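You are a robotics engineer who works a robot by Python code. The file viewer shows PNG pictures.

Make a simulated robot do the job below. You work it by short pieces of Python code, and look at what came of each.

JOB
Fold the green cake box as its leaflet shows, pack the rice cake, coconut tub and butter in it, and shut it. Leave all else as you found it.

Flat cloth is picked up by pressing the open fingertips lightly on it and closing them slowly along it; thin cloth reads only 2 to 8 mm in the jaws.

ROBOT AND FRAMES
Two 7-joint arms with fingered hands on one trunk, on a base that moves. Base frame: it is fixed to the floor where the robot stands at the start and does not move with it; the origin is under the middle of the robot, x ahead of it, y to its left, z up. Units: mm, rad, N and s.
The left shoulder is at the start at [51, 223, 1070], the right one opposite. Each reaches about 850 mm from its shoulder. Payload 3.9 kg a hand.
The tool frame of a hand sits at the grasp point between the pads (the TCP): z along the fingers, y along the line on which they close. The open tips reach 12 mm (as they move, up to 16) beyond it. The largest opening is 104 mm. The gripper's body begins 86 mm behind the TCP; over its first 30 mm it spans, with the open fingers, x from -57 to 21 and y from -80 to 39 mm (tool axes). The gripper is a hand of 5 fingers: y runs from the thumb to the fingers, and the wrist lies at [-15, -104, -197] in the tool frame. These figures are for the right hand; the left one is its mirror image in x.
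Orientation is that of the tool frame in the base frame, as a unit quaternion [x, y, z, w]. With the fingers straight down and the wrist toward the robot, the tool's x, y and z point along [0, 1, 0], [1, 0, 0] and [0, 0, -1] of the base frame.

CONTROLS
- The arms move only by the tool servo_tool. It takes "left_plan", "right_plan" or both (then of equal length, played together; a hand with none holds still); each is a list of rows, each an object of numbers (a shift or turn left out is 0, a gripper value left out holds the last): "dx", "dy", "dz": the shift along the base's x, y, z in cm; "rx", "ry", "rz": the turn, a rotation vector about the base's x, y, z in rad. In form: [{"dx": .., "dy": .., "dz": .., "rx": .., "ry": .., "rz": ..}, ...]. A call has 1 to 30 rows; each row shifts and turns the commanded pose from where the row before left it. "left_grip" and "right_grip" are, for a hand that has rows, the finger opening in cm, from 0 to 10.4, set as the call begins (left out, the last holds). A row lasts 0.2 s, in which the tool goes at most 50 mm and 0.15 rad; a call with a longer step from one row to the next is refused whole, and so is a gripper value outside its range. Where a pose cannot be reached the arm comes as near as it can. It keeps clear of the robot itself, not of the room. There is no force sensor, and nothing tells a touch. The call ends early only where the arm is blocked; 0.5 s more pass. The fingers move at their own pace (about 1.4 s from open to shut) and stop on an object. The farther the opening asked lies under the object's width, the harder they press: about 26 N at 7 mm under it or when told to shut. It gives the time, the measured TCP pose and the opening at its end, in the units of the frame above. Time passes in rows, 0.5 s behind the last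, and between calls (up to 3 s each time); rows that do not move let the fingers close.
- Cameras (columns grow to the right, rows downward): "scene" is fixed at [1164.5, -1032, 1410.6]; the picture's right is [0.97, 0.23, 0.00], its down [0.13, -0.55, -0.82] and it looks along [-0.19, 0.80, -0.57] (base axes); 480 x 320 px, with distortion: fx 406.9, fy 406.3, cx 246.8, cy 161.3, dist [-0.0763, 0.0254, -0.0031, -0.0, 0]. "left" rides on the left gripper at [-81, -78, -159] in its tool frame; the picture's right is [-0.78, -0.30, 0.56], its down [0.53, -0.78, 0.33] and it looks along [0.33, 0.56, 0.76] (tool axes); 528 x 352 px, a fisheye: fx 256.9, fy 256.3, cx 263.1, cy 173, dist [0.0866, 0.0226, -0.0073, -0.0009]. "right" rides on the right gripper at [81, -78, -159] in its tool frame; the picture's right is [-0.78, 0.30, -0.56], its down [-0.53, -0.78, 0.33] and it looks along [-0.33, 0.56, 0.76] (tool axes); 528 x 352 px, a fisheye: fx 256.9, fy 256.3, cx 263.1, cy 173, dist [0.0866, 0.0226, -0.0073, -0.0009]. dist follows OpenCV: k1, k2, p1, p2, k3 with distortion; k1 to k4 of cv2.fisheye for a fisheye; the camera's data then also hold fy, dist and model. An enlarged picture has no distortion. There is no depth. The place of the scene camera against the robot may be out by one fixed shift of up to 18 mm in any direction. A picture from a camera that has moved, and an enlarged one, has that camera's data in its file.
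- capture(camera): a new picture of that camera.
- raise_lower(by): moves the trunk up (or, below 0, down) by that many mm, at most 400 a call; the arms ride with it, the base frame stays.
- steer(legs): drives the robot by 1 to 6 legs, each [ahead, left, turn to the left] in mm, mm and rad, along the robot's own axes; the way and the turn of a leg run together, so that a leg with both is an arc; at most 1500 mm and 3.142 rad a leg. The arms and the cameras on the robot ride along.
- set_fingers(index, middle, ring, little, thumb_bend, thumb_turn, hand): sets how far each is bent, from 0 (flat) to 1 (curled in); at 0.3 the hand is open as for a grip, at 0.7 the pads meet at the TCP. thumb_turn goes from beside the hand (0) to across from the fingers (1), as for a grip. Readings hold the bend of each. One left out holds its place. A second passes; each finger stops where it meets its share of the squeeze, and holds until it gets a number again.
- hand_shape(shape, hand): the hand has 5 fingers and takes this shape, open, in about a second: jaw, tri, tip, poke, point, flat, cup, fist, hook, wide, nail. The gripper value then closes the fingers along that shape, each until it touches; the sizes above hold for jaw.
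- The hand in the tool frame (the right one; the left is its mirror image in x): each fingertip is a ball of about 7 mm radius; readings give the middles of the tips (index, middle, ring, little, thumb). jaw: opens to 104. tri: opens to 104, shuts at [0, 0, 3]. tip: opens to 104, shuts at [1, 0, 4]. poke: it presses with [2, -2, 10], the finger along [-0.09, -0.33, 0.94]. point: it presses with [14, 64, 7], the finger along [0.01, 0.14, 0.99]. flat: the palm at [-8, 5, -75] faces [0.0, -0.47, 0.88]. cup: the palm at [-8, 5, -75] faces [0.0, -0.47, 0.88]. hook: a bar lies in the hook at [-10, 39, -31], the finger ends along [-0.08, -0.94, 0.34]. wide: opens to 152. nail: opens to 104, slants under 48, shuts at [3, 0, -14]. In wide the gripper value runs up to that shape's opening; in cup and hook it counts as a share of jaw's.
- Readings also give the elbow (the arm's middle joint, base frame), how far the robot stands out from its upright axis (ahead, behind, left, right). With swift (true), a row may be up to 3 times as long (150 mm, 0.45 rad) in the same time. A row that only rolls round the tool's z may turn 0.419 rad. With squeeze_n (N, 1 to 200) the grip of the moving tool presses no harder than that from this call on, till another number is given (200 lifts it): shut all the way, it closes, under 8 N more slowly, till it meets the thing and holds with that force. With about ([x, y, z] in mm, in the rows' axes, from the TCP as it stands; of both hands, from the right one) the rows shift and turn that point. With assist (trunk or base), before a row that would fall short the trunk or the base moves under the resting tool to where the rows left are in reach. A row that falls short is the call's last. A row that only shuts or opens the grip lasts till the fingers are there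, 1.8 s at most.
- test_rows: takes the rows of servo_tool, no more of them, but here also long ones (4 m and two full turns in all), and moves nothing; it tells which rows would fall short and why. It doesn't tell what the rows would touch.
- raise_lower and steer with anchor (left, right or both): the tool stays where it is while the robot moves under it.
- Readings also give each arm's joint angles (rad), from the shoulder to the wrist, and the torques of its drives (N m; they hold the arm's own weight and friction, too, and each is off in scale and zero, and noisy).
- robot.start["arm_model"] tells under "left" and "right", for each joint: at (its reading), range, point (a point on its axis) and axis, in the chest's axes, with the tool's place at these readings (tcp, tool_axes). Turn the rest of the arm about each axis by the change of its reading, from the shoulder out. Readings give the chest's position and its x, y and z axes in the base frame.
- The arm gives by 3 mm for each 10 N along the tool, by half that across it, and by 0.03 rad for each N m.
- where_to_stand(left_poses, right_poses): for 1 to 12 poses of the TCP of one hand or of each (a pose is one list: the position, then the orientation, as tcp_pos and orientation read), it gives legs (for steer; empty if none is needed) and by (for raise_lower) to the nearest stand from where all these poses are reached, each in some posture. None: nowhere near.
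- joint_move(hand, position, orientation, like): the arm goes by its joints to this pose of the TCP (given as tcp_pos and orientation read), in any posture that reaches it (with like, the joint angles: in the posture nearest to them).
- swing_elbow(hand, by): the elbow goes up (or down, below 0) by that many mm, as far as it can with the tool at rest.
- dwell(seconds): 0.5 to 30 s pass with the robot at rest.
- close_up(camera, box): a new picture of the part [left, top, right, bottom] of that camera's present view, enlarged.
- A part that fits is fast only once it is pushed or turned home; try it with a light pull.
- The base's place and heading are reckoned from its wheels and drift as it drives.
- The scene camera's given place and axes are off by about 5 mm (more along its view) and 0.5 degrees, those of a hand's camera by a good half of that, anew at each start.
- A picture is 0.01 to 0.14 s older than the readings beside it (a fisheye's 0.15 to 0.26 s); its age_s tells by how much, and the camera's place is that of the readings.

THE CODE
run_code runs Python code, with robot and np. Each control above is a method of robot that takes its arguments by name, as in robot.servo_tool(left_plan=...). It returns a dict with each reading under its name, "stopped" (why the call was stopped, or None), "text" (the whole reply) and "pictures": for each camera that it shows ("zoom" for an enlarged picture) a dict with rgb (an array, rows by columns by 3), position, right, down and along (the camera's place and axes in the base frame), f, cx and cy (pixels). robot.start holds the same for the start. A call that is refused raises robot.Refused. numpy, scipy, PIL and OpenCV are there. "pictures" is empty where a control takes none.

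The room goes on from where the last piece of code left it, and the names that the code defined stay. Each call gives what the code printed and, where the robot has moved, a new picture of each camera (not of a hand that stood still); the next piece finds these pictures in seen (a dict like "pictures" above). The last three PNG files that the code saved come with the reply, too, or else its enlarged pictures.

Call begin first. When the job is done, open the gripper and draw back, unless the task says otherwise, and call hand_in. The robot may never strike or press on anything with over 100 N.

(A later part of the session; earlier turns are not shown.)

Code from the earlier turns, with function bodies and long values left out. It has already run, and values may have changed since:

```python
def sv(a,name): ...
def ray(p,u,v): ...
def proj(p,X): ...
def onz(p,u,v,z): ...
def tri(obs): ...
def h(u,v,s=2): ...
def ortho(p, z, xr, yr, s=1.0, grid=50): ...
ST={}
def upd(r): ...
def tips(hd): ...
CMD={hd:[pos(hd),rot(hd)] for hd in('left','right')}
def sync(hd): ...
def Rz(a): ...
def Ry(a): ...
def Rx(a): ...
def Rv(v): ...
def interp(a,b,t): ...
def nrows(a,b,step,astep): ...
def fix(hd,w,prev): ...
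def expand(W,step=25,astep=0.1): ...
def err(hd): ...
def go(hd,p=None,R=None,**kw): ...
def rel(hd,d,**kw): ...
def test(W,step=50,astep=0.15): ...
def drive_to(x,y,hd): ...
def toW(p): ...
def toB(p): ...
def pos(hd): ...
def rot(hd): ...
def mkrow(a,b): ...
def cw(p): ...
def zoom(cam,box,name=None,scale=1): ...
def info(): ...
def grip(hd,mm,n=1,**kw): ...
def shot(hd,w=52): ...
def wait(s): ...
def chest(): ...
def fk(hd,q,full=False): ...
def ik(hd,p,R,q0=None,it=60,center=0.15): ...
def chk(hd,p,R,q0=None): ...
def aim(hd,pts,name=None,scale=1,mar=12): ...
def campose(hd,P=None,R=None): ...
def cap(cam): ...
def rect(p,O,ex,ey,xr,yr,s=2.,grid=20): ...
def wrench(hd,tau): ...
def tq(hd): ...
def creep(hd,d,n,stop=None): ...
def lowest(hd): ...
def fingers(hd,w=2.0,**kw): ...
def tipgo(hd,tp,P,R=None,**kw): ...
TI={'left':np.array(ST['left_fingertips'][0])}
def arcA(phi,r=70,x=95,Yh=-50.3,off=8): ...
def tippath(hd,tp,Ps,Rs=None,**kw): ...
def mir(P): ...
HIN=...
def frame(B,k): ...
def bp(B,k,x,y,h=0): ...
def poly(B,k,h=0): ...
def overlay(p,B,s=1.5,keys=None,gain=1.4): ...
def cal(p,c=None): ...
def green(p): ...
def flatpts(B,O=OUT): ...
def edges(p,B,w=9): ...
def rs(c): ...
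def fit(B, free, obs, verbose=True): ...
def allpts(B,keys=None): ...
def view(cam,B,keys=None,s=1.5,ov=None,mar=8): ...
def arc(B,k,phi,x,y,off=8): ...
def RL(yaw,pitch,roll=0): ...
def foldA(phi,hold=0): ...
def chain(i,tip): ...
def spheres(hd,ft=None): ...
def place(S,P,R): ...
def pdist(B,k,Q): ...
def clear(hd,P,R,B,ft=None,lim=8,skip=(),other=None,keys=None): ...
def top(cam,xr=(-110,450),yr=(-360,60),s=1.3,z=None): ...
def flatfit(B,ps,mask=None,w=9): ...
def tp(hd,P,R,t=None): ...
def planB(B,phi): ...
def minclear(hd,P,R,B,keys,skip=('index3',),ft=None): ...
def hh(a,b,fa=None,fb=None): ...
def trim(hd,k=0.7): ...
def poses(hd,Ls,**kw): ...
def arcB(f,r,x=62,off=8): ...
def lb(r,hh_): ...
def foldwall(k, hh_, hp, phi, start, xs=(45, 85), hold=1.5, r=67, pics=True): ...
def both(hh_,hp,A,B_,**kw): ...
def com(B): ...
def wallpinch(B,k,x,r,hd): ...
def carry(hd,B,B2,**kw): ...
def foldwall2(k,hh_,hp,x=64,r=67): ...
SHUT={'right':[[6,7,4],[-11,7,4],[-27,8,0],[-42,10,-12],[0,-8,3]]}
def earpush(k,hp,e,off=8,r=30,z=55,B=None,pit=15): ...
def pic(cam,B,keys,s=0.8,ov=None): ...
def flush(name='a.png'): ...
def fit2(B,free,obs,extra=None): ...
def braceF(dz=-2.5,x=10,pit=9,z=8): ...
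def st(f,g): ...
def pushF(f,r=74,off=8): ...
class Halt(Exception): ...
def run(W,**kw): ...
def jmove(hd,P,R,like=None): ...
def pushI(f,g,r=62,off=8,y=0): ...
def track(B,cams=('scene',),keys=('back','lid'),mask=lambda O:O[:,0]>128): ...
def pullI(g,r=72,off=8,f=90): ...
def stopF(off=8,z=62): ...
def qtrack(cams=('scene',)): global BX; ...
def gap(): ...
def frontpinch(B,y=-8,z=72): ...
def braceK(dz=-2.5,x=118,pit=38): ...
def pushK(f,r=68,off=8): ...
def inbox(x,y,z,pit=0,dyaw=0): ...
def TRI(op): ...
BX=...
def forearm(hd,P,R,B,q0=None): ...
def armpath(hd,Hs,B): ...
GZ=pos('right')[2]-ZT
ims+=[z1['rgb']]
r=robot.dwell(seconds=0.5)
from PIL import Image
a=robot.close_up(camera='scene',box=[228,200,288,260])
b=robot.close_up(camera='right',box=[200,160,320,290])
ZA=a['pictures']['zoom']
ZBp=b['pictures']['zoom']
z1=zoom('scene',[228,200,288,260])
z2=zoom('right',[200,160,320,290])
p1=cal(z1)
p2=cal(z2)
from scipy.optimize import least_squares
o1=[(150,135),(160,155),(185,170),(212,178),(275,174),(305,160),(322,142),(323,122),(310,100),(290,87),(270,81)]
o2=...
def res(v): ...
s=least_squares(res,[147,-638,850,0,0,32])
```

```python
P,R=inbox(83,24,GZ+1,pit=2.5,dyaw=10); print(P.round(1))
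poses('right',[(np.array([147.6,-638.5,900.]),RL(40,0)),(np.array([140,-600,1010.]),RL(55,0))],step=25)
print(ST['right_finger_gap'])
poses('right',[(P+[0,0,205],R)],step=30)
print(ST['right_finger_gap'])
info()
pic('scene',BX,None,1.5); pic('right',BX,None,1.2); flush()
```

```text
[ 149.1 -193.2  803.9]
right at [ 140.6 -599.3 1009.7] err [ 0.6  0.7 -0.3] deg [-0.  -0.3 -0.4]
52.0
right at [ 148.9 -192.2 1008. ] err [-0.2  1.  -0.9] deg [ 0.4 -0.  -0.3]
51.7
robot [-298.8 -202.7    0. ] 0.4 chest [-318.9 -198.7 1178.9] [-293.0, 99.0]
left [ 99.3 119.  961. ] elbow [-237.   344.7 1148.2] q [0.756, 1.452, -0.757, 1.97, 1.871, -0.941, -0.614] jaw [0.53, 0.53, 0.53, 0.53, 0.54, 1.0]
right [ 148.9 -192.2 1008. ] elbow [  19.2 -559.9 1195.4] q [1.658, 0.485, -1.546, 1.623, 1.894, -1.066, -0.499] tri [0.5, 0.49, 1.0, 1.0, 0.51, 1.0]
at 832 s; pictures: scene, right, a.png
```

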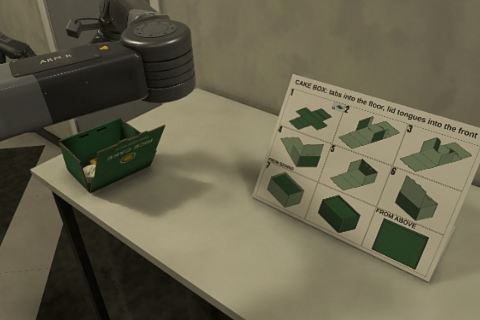

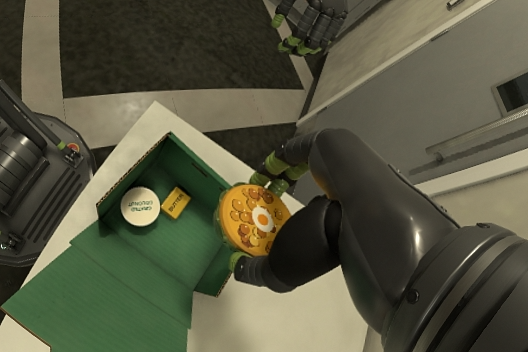

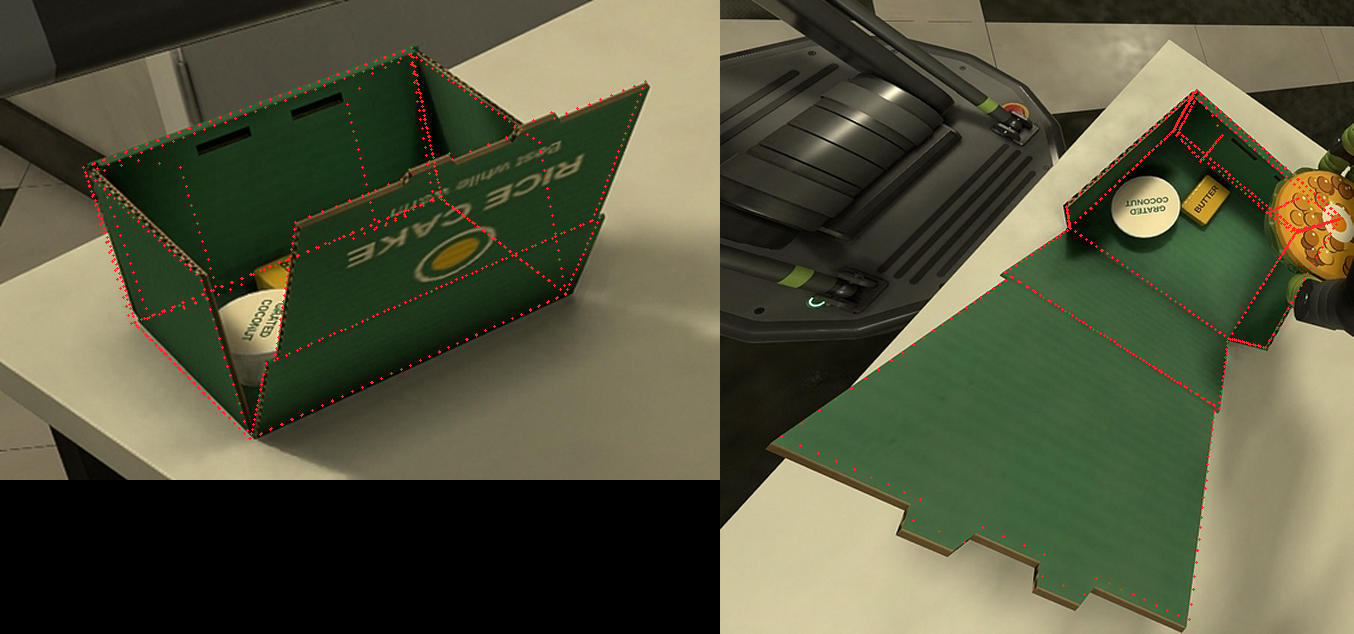

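```python
for yy in (24,28,32):
    P,R=inbox(83,yy,GZ+1,pit=2.5,dyaw=10)
    print(yy,clear('right',P,R,BX,ft=TRI(72),lim=10),clear('right',P,R,BX,lim=10))
P,R=inbox(83,26,GZ+1,pit=2.5,dyaw=10)
poses('right',[(P+[0,0,110],R)],step=25)
trim('right')
poses('right',[(P+[0,0,25],R)],step=15)
print(ST['right_finger_gap'])
pic('scene',BX,['floor','A','B','front'],1.3); pic('right',BX,['floor'],1.2); flush()
```

```text
24 ['floor-middle3 7', 'A-palm 5', 'inner-middle1 5', 'back-thumb3 3', 'table-middle3 9'] ['floor-middle3 8', 'A-palm 5', 'inner-middle1 7', 'table-middle3 10']
28 ['floor-middle3 7', 'A-palm 1', 'inner-middle1 5', 'back-thumb3 3', 'table-middle3 9'] ['floor-middle3 8', 'A-palm 1', 'inner-middle1 7', 'table-middle3 10']
32 ['floor-middle3 7', 'A-palm -3', 'eA-middle1 9', 'inner-middle1 5', 'back-thumb3 3', 'table-middle3 9'] ['floor-middle3 8', 'A-palm -3', 'inner-middle1 7', 'table-middle3 10']
right at [ 152.2 -192.3  912. ] err [ 1.1  1.2 -1.9] deg [ 0.2 -0.3 -0.1]
right at [ 150.9 -193.9  829.7] err [-0.2 -0.4  0.8] deg [ 0.1  0.  -0.2]
51.5
at 834 s; pictures: scene, right, a.png
```

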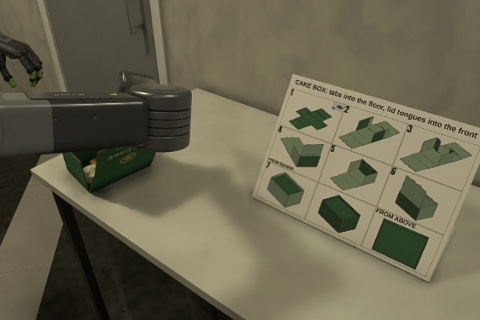

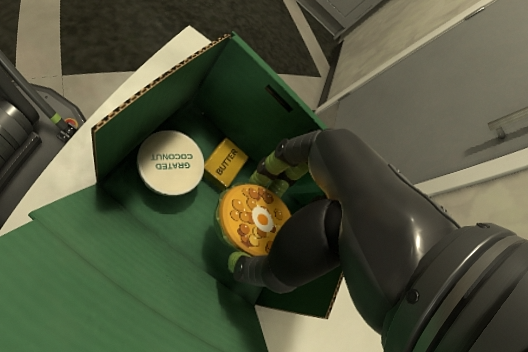

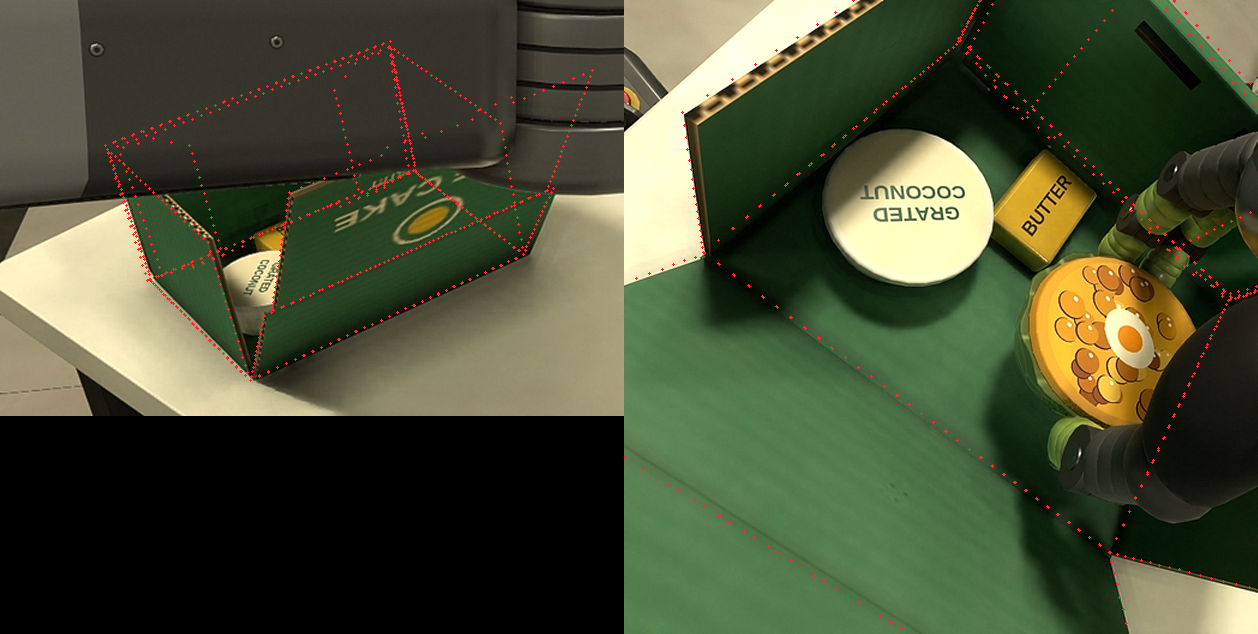

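```python
P,R=inbox(83,25,GZ+0.5,pit=2.5,dyaw=10)
poses('right',[(P,R)],step=6)
grip('right',62,4); print(ST['right_finger_gap'])
grip('right',73,5); print(ST['right_finger_gap'])
pic('right',BX,['floor'],1.2); flush()
```

```text
right at [ 148.9 -193.8  804.3] err [-1.2 -0.5  0.9] deg [ 0.2  0.1 -0.1]
62.6
73.9
at 839 s; pictures: scene, right, a.png
```

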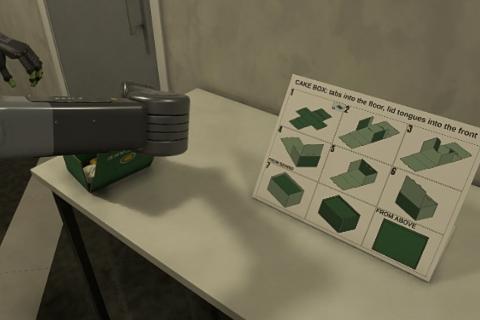

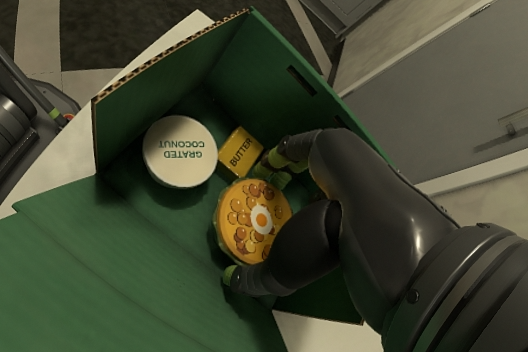

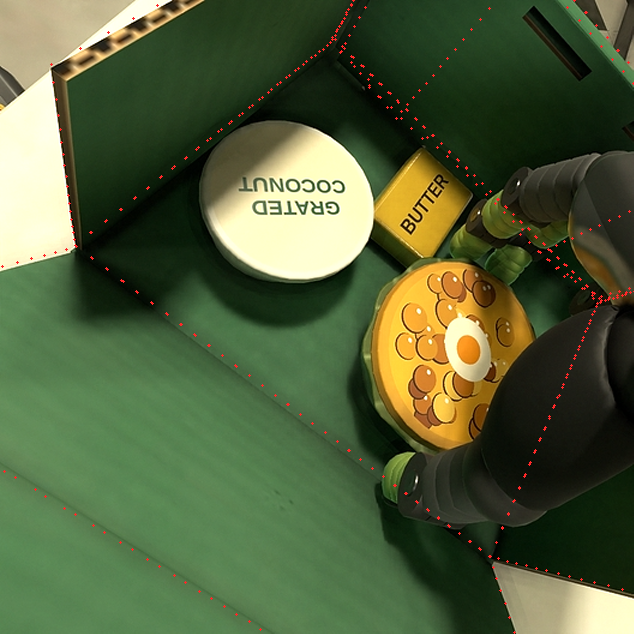

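```python
poses('right',[(P+[0,0,30],R)],step=8)
poses('right',[(P+[0,0,200],R)],step=25)
pic('scene',BX,None,1.3); pic('right',BX,['floor','A','B','front'],1.2); flush()
info()
```

```text
right at [ 149.1 -193.5  833.4] err [-1.  -0.2  0. ] deg [ 0.2 -0.  -0. ]
right at [ 149.2 -193.8 1005.2] err [-0.9 -0.4  1.8] deg [ 0.2  0.1 -0.2]
robot [-298.8 -202.7    0. ] 0.4 chest [-318.  -198.5 1177.7] [-293.0, 99.0]
left [ 99.2 119.2 961. ] elbow [-234.4  347.2 1150.8] q [0.761, 1.454, -0.754, 1.972, 1.873, -0.944, -0.611] jaw [0.53, 0.53, 0.53, 0.53, 0.54, 1.0]
right [ 149.2 -193.8 1005.2] elbow [  20.5 -560.7 1192.4] q [1.66, 0.487, -1.55, 1.623, 1.899, -1.07, -0.504] tri [0.42, 0.42, 0.95, 0.96, 0.42, 0.99]
at 842 s; pictures: scene, right, a.png
```

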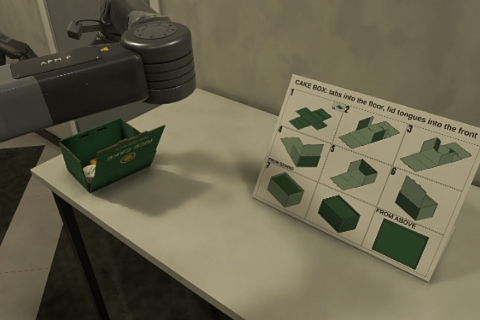

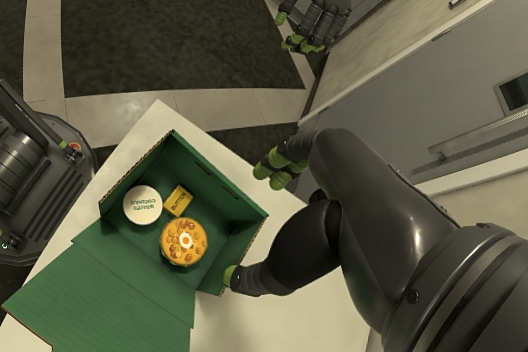

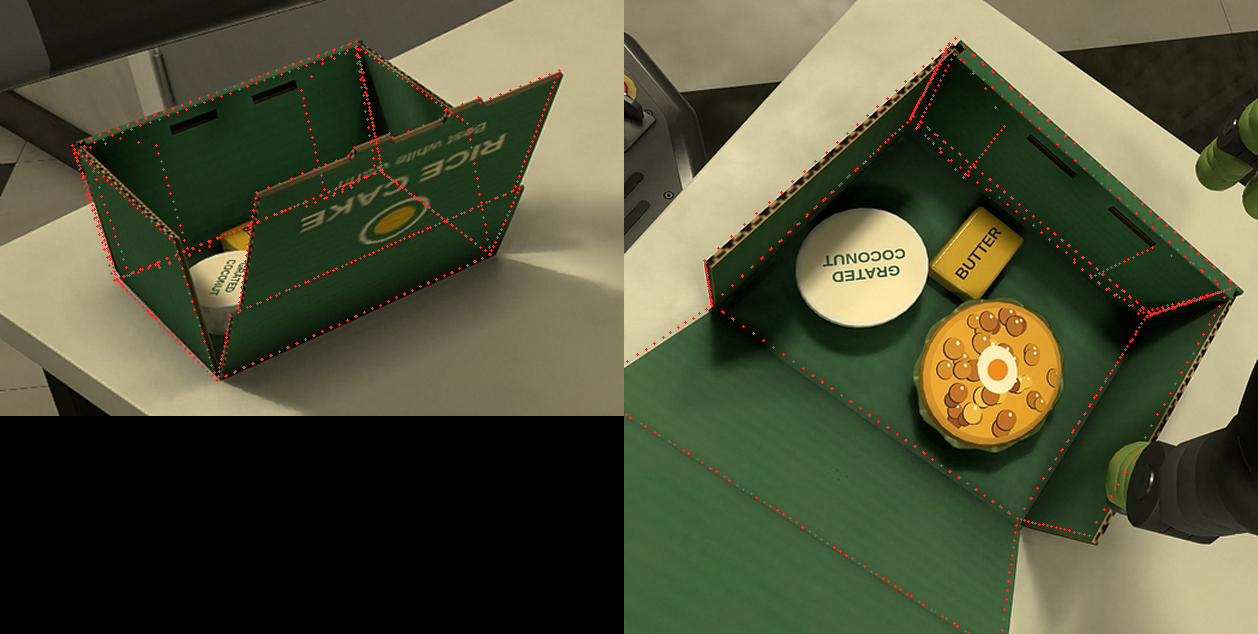

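```python
print(HIN); print(SHUT); print(TRI(44))
```

```text
{'A': ('floor', (0, 85.5), (1, 0, 0)), 'B': ('floor', (0, -85.5), (-1, 0, 0)), 'eA': ('A', (3, 0), (0, 1, 0)), 'eB': ('B', (3, 0), (0, 1, 0)), 'front': ('floor', (0, 0), (0, 1, 0)), 'strip': ('front', (-92, 0), (0, 1, 0)), 'inner': ('strip', (-98, 0), (0, 1, 0)), 'back': ('floor', (127, 0), (0, -1, 0)), 'lid': ('back', (211, 0), (0, -1, 0))}
{'right': [[6, 7, 4], [-11, 7, 4], [-27, 8, 0], [-42, 10, -12], [0, -8, 3]], 'left': [[-6, 7, 4], [11, 7, 4], [27, 8, 0], [42, 10, -12], [0, -8, 3]]}
[[7, 28.5, 3.6], [-8.5, 29.0, 4], [-25, -7.4, -55], [-36.3, -7.8, -61.7], [0, -30.0, 2.9]]
at 842 s; pictures: none, as the robot has not moved
```

```python
def L(b,l,B=None): return dict(B or BX,back=b,lid=l)
def lidtip(b,l,s,pit,off=0,y=0,yaw=None,B=None):
    B=L(b,l,B); return tp('right',bp(B,'lid',211+s,y,-8-off),RL(B['th']+180 if yaw is None else yaw,pit))
poses('right',[(np.array([110,-450,1030.]),RL(75,0))],step=35)
upd(robot.hand_shape(shape='point',hand='right')); wait(3)
fingers('right',w=3,index=0)
Hs=[]
for b,l,pit,off in((56,2,-15,25),(56,2,-15,0),(70,8,-12,0),(78,16,-8,0),(82,30,0,0),(82,45,5,0),(82,60,10,0),(82,80,18,0),(82,98,25,0),(90,90,25,0)):
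    H=lidtip(b,l,104,pit,off,yaw=72); Hs.append(H)
    print(b,l,H[0].round(),clear('right',*H,L(b,l),skip=('index3',),lim=12), 'L:',clear('left',*frontpinch(BX),L(b,l),ft=SHUT['left'],keys=['lid'],lim=30))
armpath('right',Hs,BX)
chk('left',*frontpinch(BX))
```

```text
right at [ 108.9 -451.7 1031. ] err [-1.1 -1.7  1. ] deg [ 0.2  0.  -0.2]
right [0.01, 1.0, 1.0, 1.0, 0.98, 0.87] [[12.2, 96.2, -23.7], [-8.5, -6.9, -56.3], [-25.4, -9.4, -63.0], [-37.1, -9.9, -66.4], [18.2, 29.5, -27.2]]
56 2 [  82. -447.  873.] [] L: []
56 2 [  86. -426.  887.] [] L: []
70 8 [  93. -378.  917.] [] L: []
78 16 [  99. -341.  930.] [] L: []
82 30 [ 104. -308.  940.] [] L: []
82 45 [ 107. -286.  937.] [] L: []
82 60 [ 110. -266.  928.] [] L: ['lid-palm 13']
82 80 [ 113. -247.  911.] [] L: ['lid-ring1 -10']
82 98 [ 115. -239.  891.] [] L: ['lid-little3 -7']
90 90 [ 117. -227.  892.] [] L: ['lid-little3 -8']
e0 m0.60 lid 206 [-196.  -737.2 1143.9] [ 1.2  1.3 -1.6  1.9  2.3 -0.7 -1.3]
e0 m0.57 lid 190 [-186.5 -734.6 1144.3] [ 1.2  1.3 -1.6  1.9  2.2 -0.6 -1.1]
e0 m0.49 lid 158 [-152.1 -722.7 1149.8] [ 1.4  1.2 -1.6  2.   1.9 -0.6 -0.8]
e0 m0.47 lid 138 [-114.4 -704.4 1156.7] [ 1.5  1.1 -1.6  2.   1.8 -0.7 -0.5]
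e0 m0.49 lid 130 [ -67.1 -671.5 1171. ] [ 1.6  0.9 -1.7  2.   1.6 -0.8 -0.2]
e0 m0.54 lid 125 [ -37.6 -643.2 1177.8] [ 1.6  0.8 -1.7  2.   1.6 -0.9 -0.1]
e0 m0.60 lid 121 [ -13.  -612.7 1181.7] [ 1.6  0.7 -1.7  1.9  1.5 -1.  -0. ]
e0 m0.70 lid 119 [  13.5 -568.5 1184.8] [ 1.6  0.5 -1.8  1.8  1.5 -1.1  0. ]
e0 m0.76 lid 112 [  28.7 -532.8 1182. ] [ 1.6  0.4 -1.8  1.7  1.5 -1.1  0.1]
e0 m0.77 lid 116 [  32.4 -522.1 1181.7] [ 1.6  0.4 -1.8  1.7  1.5 -1.1  0.1]
left [ 130.5 -109.5  854.8] e 0.0 margin 0.77 q [1.03, 0.65, -1.15, 1.62, 1.64, -1.23, -0.95] elbow [ -49.1  207.9 1040.4]
at 854 s; pictures: scene, right
```

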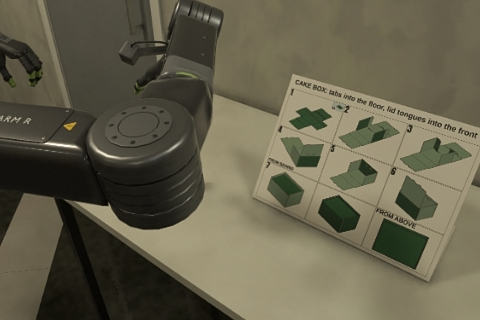

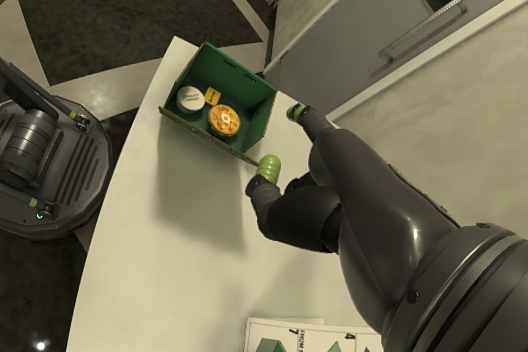

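```python
PF,RF=frontpinch(BX,y=-8,z=72)
poses('left',[(np.array([110,20,990.]),RL(-75,0)),(PF+[0,0,80],RF)],step=30)
trim('left'); 
print(clear('left',PF,RF,BX,lim=10))
poses('left',[(PF+[0,0,40],RF)],step=15)
pic('left',BX,['floor','A','B','front'],1.2); pic('right',BX,['floor','A','B','front'],1.2); flush()
info()
```

```text
left at [ 129.5 -109.5  934.4] err [-1.   0.1 -0.4] deg [-0.1  0.1  0.1]
[]
left at [ 129.9 -109.9  895.8] err [-0.6 -0.4  1. ] deg [-0.1  0.1  0.1]
robot [-298.8 -202.7    0. ] 0.4 chest [-319.5 -202.2 1181.3] [-293.0, 99.0]
left [ 129.9 -109.9  895.8] elbow [ -47.8  204.9 1039.1] q [1.016, 0.635, -1.005, 1.677, 1.613, -1.361, -0.876] jaw [0.53, 0.53, 0.53, 0.53, 0.54, 1.0]
right [ 110.3 -452.  1032.1] elbow [-153.1 -725.5 1189.2] q [1.663, 1.236, -1.487, 1.892, 2.033, -1.18, -0.695] fingers [0.01, 1.0, 1.0, 1.0, 0.98, 0.87]
at 858 s; pictures: scene, left, a.png
```

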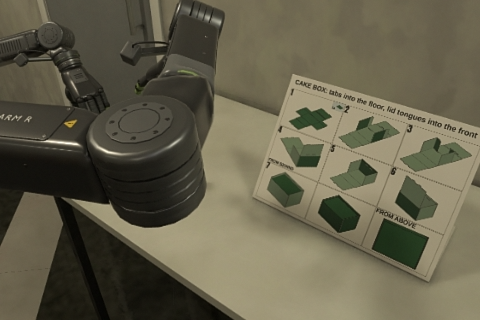

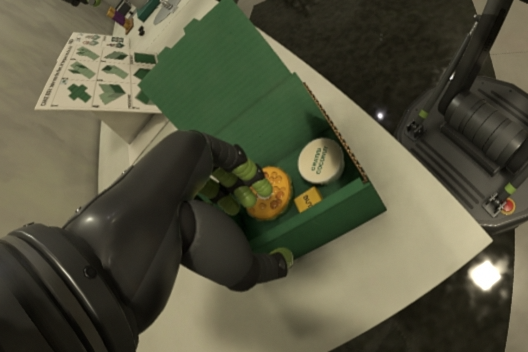

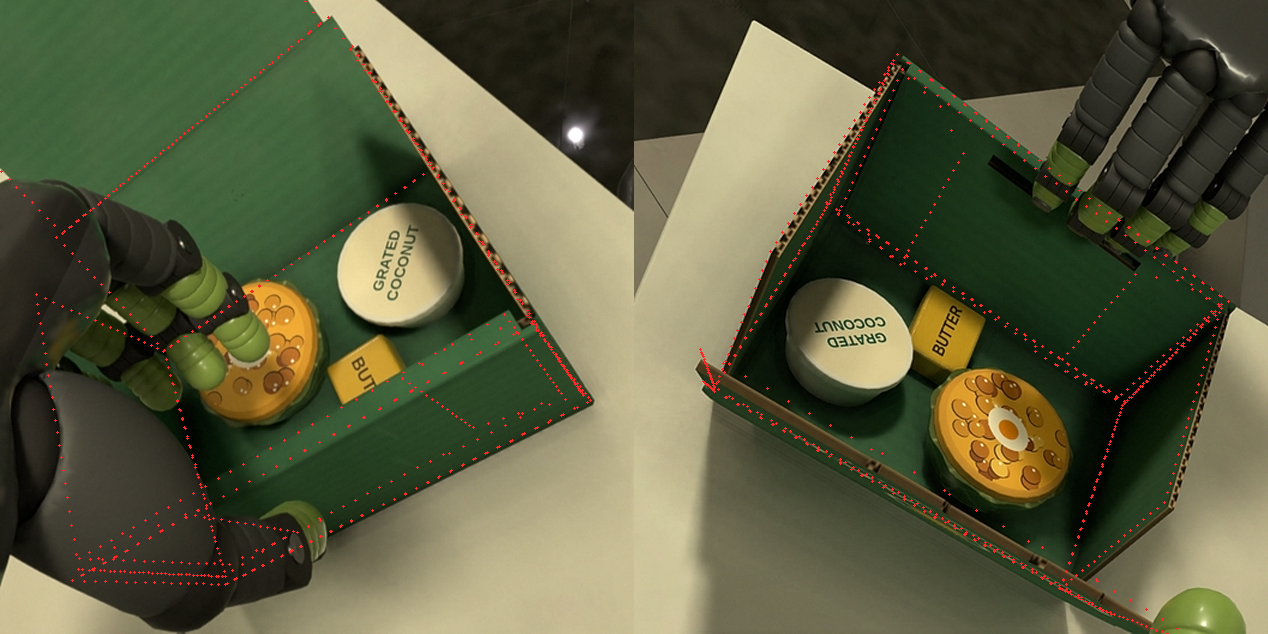

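```python
PF,RF=frontpinch(BX,y=-8,z=68); PF=PF+RF@[0,-1.0,0]
poses('left',[(PF,RF)],step=12)
grip('left',20,3); grip('left',0,6,squeeze_n=20); print(ST['left_finger_gap'],ST['left_fingertips'])
H=lidtip(56,2,104,-15,30,yaw=72)
poses('right',[(H[0]+[0,-15,70],RL(72,-8)),H],step=25)
zl=pic('left',BX,None,1.2); zr=pic('right',BX,None,1.2); flush()
```

```text
left at [ 128.4 -108.6  850.3] err [-2.3 -0.1 -0.5] deg [-0.1  0.1  0.1]
4.1 [[-3.8, 9.6, 3.8], [11.2, 8.4, 4.1], [28.2, 7.1, -0.3], [43.5, 6.2, -11.7], [0.3, -10.8, 3.0]]
right at [  81.7 -451.5  872.6] err [ 0.  -0.7  1.8] deg [0.1 0.1 0. ]
at 866 s; pictures: scene, right, left, a.png
```

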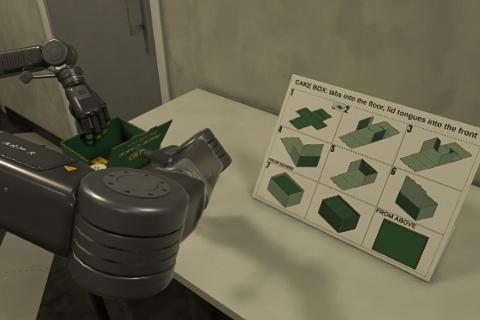

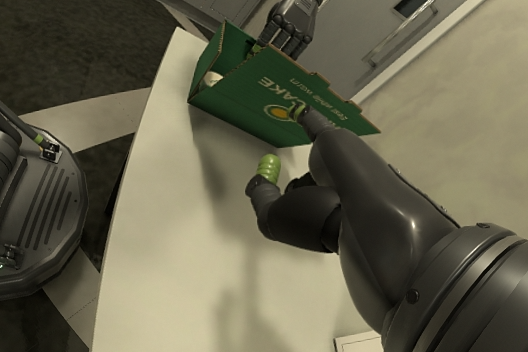

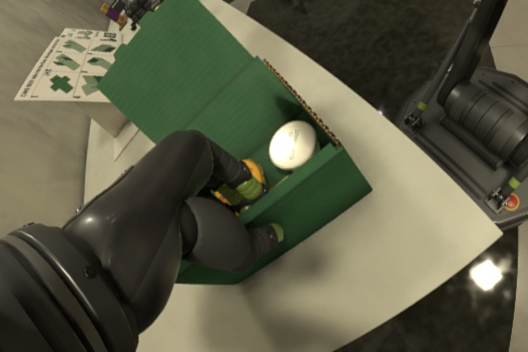

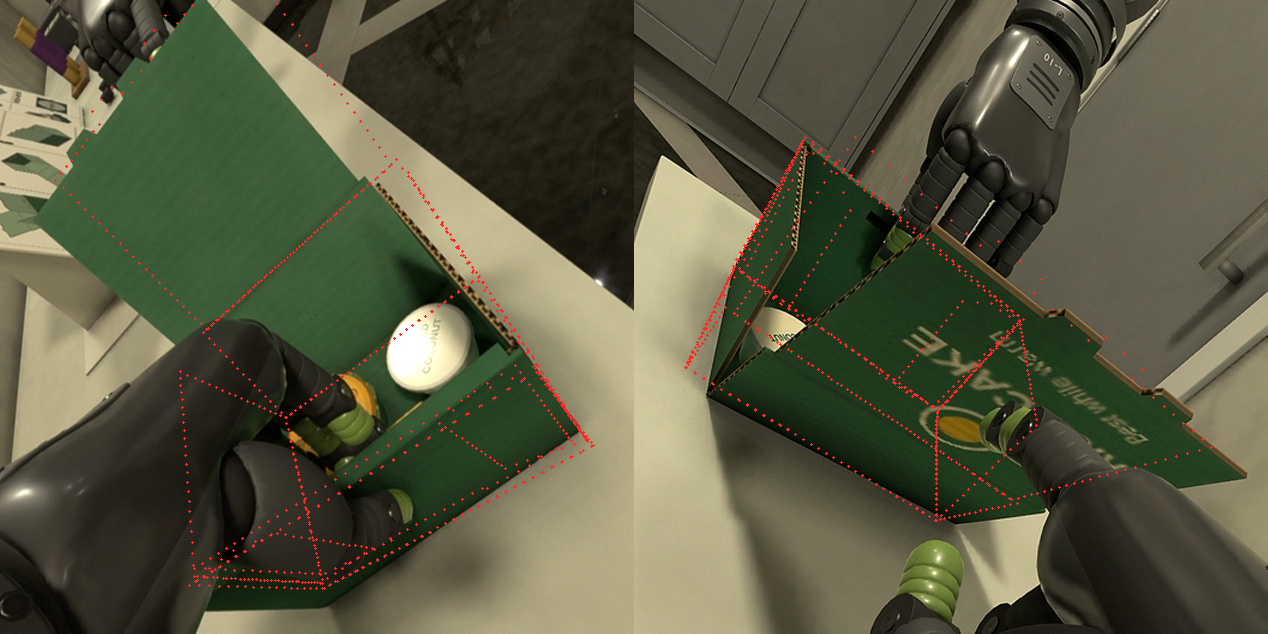

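```python
o=634
obs=[(zl,1.2,'front',0,-86.7,578,431,-1),(zl,1.2,'front',-92,-86.7,522,352,-1),(zl,1.2,'back',211,-85,367,177),(zl,1.2,'lid',331,81,37,218),(zl,1.2,'B',127,-176.3,378,186),
(zr,1.2,'floor',127,-85.5,709-o,391),(zr,1.2,'lid',331,-81,933-o,228),(zr,1.2,'lid',331,81,1247-o,476),(zr,1.2,'front',-92,-86.7,806-o,142),(zr,1.2,'B',127,-176.3,795-o,250),(zr,1.2,'back',211,-85,778-o,350)]
BX=fit2(BX,['x','y','th','back','lid','front'],obs)
ims.append(overlay(cal(zl),BX,1.2)); ims.append(overlay(cal(zr),BX,1.2)); flush()
```

```text
{'x': 139.6, 'y': -108.7, 'th': -92.9, 'A': 90.7, 'eA': 95.1, 'B': 89.0, 'eB': 99.8, 'front': 89.9, 'strip': 90.0, 'inner': 90.0, 'back': 56.3, 'lid': -0.8} res [1.2 0.6 0.9 0.2 0.3 0.7 0.5 0.3 0.4 0.3 4.5]
at 866 s; pictures: a.png
```

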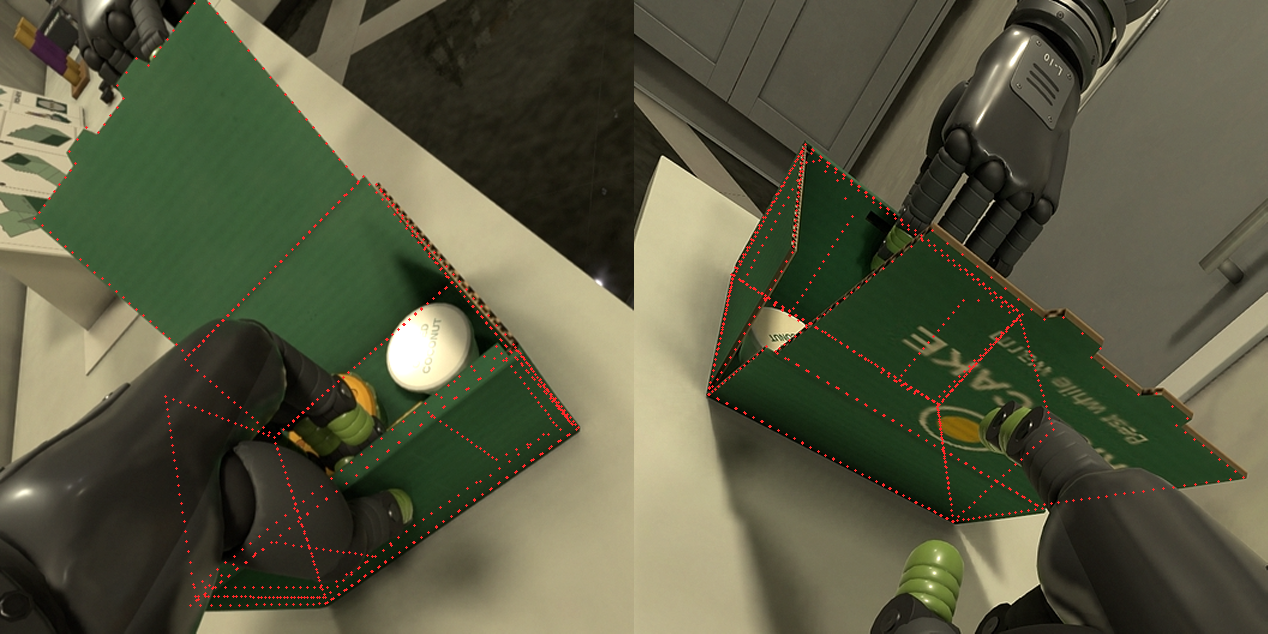

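```python
go('left',CMD['left'][0]+[0,0,-1.5],CMD['left'][1])
YW=76
poses('right',[lidtip(56.3,-0.8,104,-15,12,y=-6,yaw=YW)],step=15); trim('right')
Hs=[lidtip(b,l,104,pit,0,y=-6,yaw=YW) for b,l,pit in((56.3,-0.8,-15),(63,3,-14),(70,8,-12),(75,13,-10),(79,19,-6),(82,30,0))]
poses('right',Hs,step=8)
zl=pic('left',L(82,30),None,1.2); zr=pic('right',L(82,30),None,1.2); flush()
```

```text
left at [ 128.4 -108.4  850.2] err [-2.3  0.1  0.9] deg [-0.3  0.   0.1]
right at [ 113.  -444.2  878.1] err [ 0.6 -0.7  0.8] deg [ 0.3  0.1 -0.3]
right at [ 117.  -311.6  940.8] err [-0.1 -0.1  1.2] deg [-0.1 -0.2 -0. ]
at 873 s; pictures: scene, right, a.png
```

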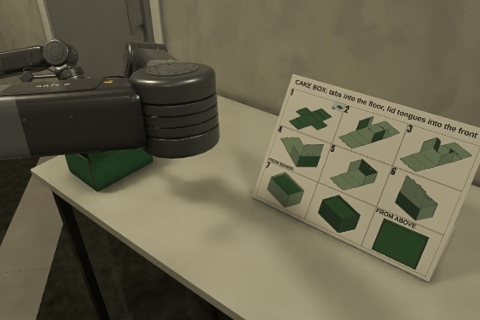

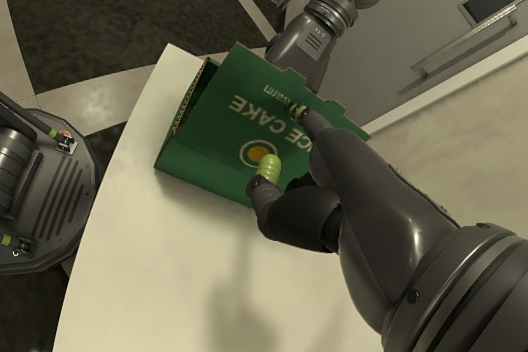

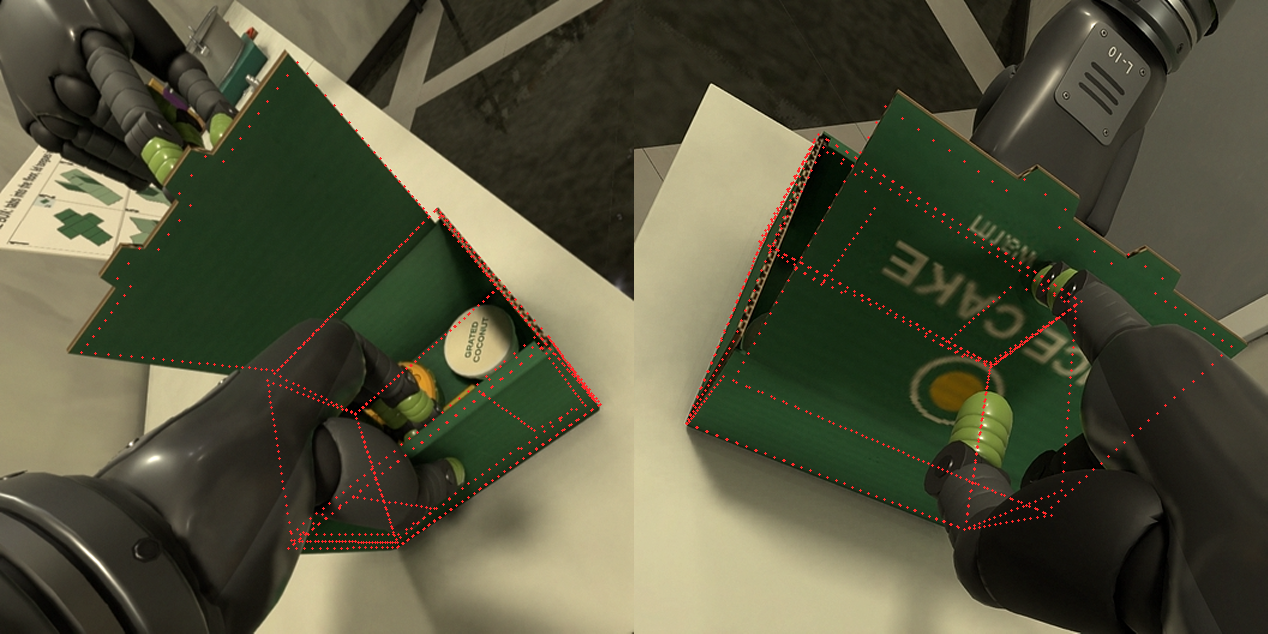

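```python
obs=[(zl,1.2,'front',0,-86.7,600,405,-1),(zl,1.2,'lid',331,-81,286,52),(zl,1.2,'lid',331,81,68,351),(zl,1.2,'B',127,-176.3,438,210),
(zr,1.2,'floor',127,-85.5,688-o,425),(zr,1.2,'lid',331,-81,896-o,91),(zr,1.2,'lid',331,81,1248-o,347),(zr,1.2,'front',-92,-86.7,823-o,133),(zr,1.2,'back',211,-85,739-o,348,-1)]
B1=fit2(L(88,18),['x','y','th','back','lid'],obs)
Rl,tl=frame(B1,'lid'); print('tip in lid frame',(Rl.T@(tips('right')[0]-tl)).round(1), ST['right_fingertips'][0])
ims.append(overlay(cal(zl),B1,1.2)); ims.append(overlay(cal(zr),B1,1.2)); flush()
```

```text
{'x': 140.6, 'y': -110.0, 'th': -93.2, 'A': 90.7, 'eA': 95.1, 'B': 89.0, 'eB': 99.8, 'front': 89.9, 'strip': 90.0, 'inner': 90.0, 'back': 92.6, 'lid': 12.1} res [0.7 0.3 0.8 0.6 0.2 1.1 1.2 1.2 0.5]
tip in lid frame [311.4  -2.8  -9.4] [8.5, 95.9, -25.4]
at 873 s; pictures: a.png
```

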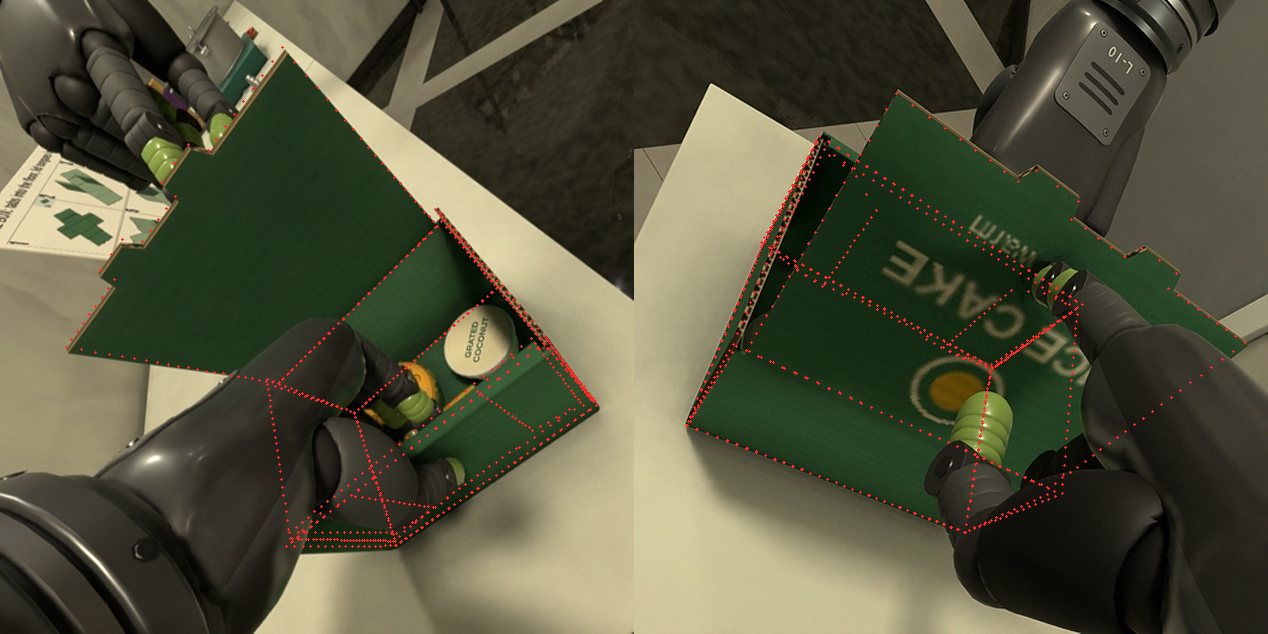

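```python
C=[bp(B1,'floor',127,-86,0),bp(B1,'floor',127,-86,95),bp(B1,'floor',105,-86,95)]
za=aim('right',np.array(C),mar=8); zb=aim('left',np.array([bp(B1,'floor',127,-86,50),bp(B1,'floor',127,-86,95),bp(B1,'floor',105,-86,95)]),mar=14); zc=aim('scene',np.array(C),mar=8)
for z in(za,zb,zc): ims.append(np.clip(z['rgb']*1.8,0,255).astype(np.uint8))
flush()
```

```text
at 873 s; pictures: a.png
```

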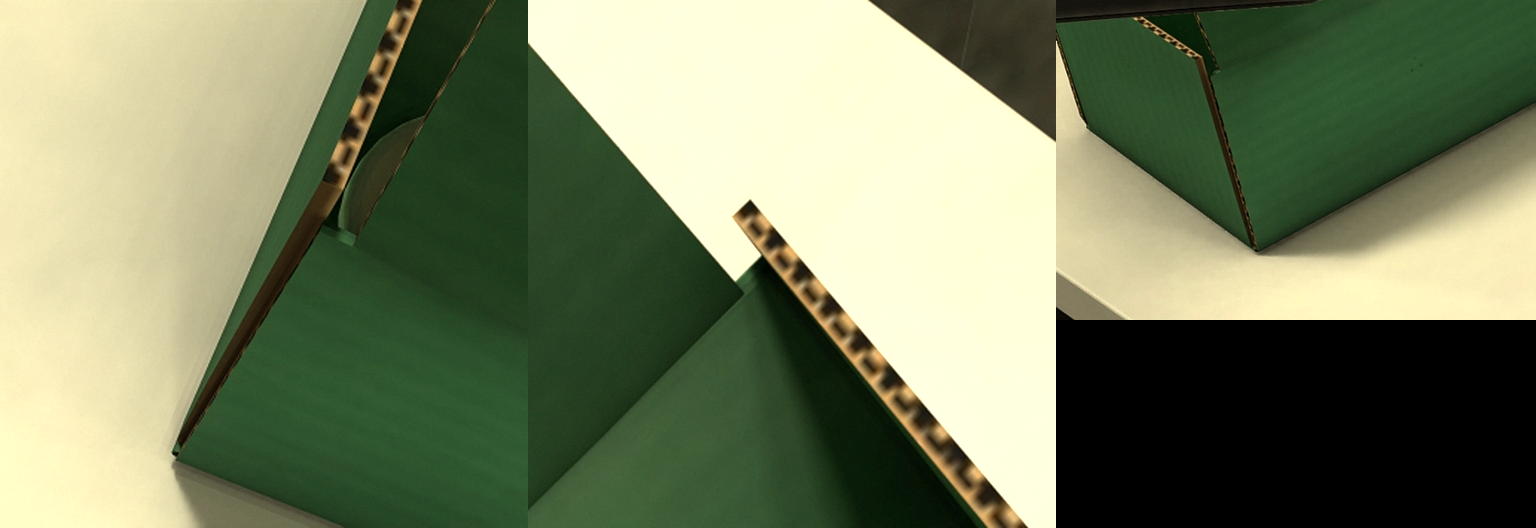

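```python
BX=dict(BX,x=B1['x'],y=B1['y'],th=B1['th'])
TI['right']=np.array([9.5,95.9,-25.4])
Hs=[lidtip(b,l,s,pit,1,y=-3,yaw=YW) for b,l,s,pit in((91,20,99.5,3),(90,28,98.5,6),(89,36,97.5,9))]
for H in Hs: print((H[0]+H[1]@TI['right']).round(1))
print(tips('right')[0])
poses('right',Hs,step=6)
zl=pic('left',L(89,36),None,1.2); zr=pic('right',L(89,36),None,1.2); flush()
print(ST['right_fingertips'][0])
```

```text
[ 132.1 -208.   962.9]
[ 132.7 -198.4  958. ]
[ 133.1 -189.6  951.8]
[ 131.9 -216.5  966.2]
right at [ 117.8 -288.3  942.6] err [-0.7 -0.6  0.9] deg [-0.1  0.1  0.3]
[14.4, 94.7, -22.2]
at 875 s; pictures: scene, right, a.png
```

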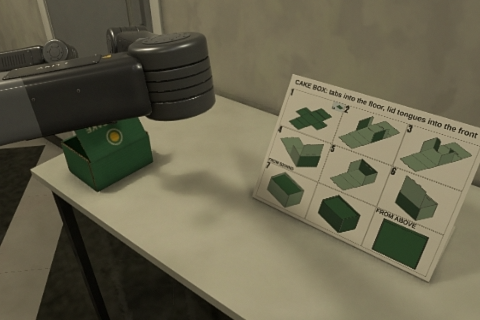

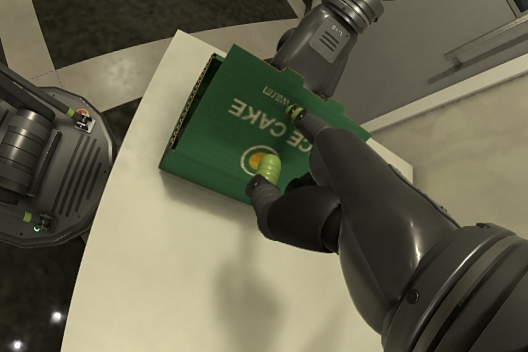

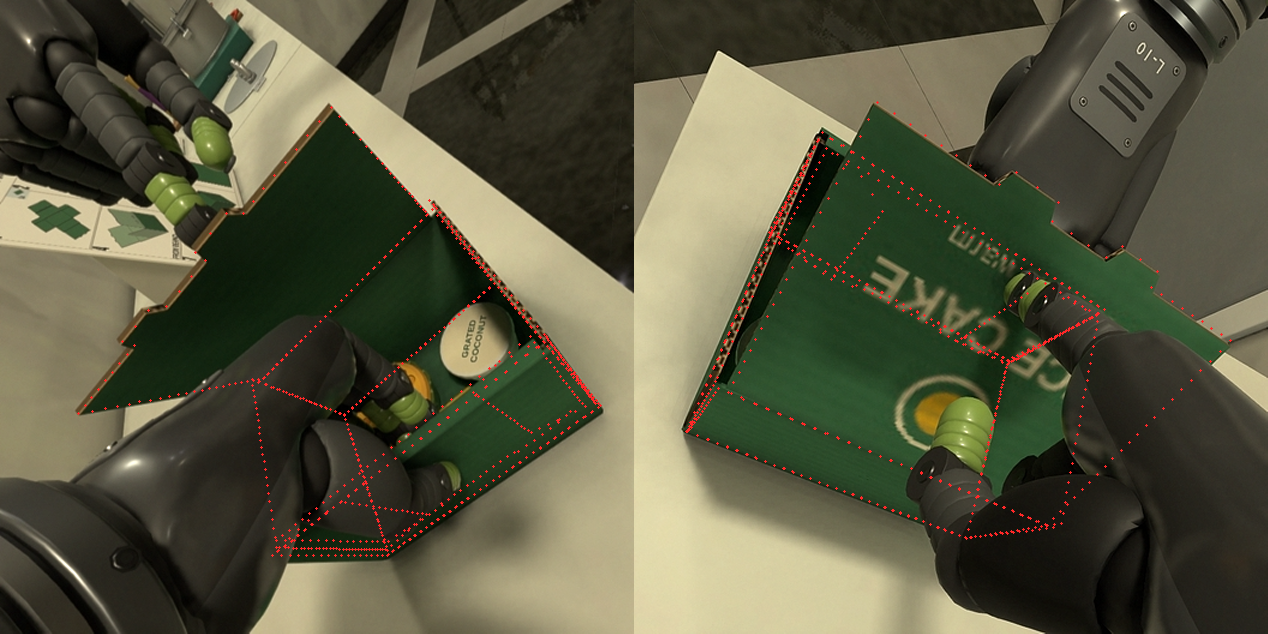

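```python
TI['right']=np.array([12.5,95.3,-23.5])
seq=((88,43,97,12),(86,50,96,14),(84,58,95,16))
for b,l,s,pit in seq: print(clear('left',pos('left'),rot('left'),L(b,l),keys=['lid'],lim=40))
Hs=[lidtip(b,l,s,pit,0.5,y=-4,yaw=YW) for b,l,s,pit in seq]
poses('right',Hs,step=6)
zl=pic('left',L(84,58),None,1.2); zr=pic('right',L(84,58),None,1.2); flush()
print(ST['right_fingertips'][0])
```

```text
['lid-palm 34']
['lid-palm 26']
['lid-palm 15']
right at [ 119.8 -274.9  934.7] err [-1.6 -0.9 -0.5] deg [-0.3  0.3 -0.1]
[10.8, 96.2, -24.4]
at 877 s; pictures: scene, right, a.png
```

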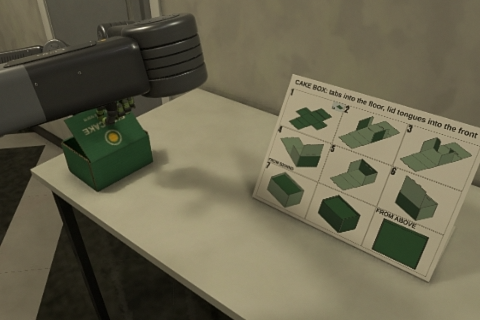

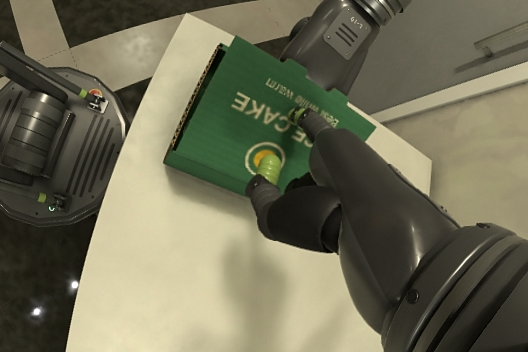

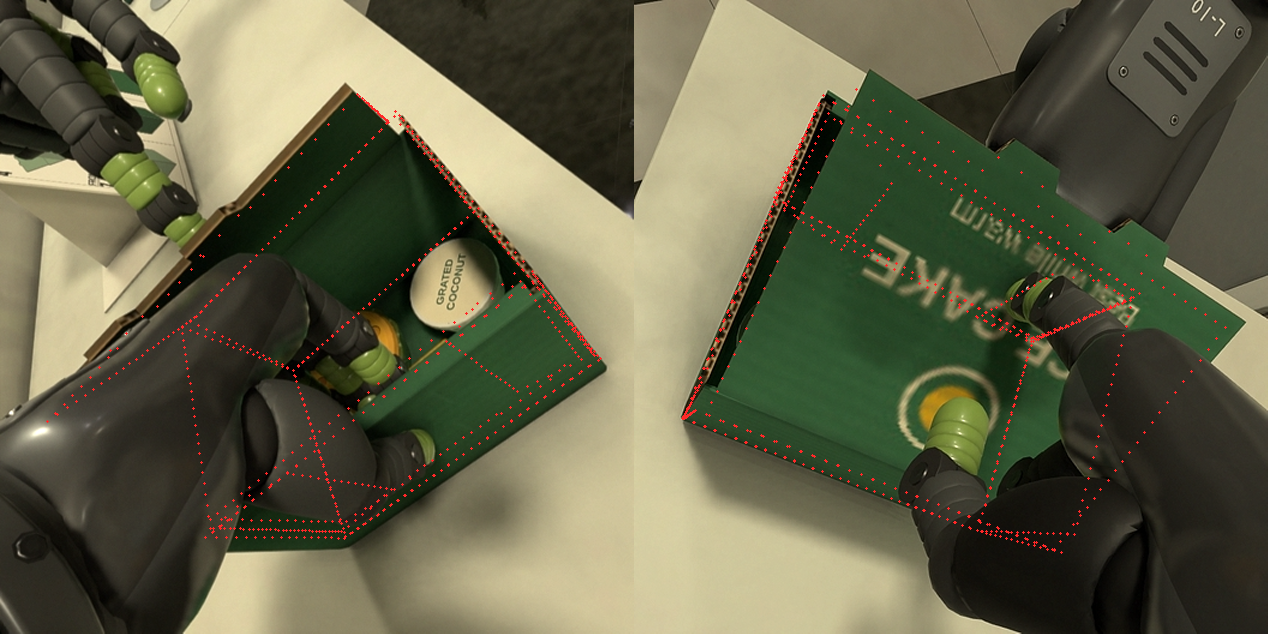

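```python
obs=[(zl,1.2,'front',0,-86.7,606,368,-1),(zl,1.2,'lid',331,-81,349,87),(zl,1.2,'lid',331,81,87,359),(zl,1.2,'B',127,-176.3,404,117),(zl,1.2,'front',0,86.7,349,547,-1),
(zr,1.2,'floor',127,-85.5,683-o,415),(zr,1.2,'lid',331,-81,869-o,69,-1),(zr,1.2,'lid',331,81,1246-o,322,-1),(zr,1.2,'front',-92,-86.7,829-o,91,-1),(zr,1.2,'back',211,-85,707-o,385,-1)]
B1=fit2(L(91,48),['x','y','th','back','lid','front'],obs)
Rl,tl=frame(B1,'lid'); print('tip in lid frame',(Rl.T@(tips('right')[0]-tl)).round(1), ST['right_fingertips'][0])
ims.append(overlay(cal(zl),B1,1.2)); ims.append(overlay(cal(zr),B1,1.2)); flush()
```

```text
{'x': 141.4, 'y': -108.6, 'th': -93.8, 'A': 90.7, 'eA': 95.1, 'B': 89.0, 'eB': 99.8, 'front': 89.8, 'strip': 90.0, 'inner': 90.0, 'back': 88.6, 'lid': 48.5} res [ 0.3  0.4 27.3  0.4  2.7  0.7  0.5  0.1  0.2  2.2]
tip in lid frame [299.5  -3.4  -5.4] [10.8, 96.2, -24.4]
at 877 s; pictures: a.png
```

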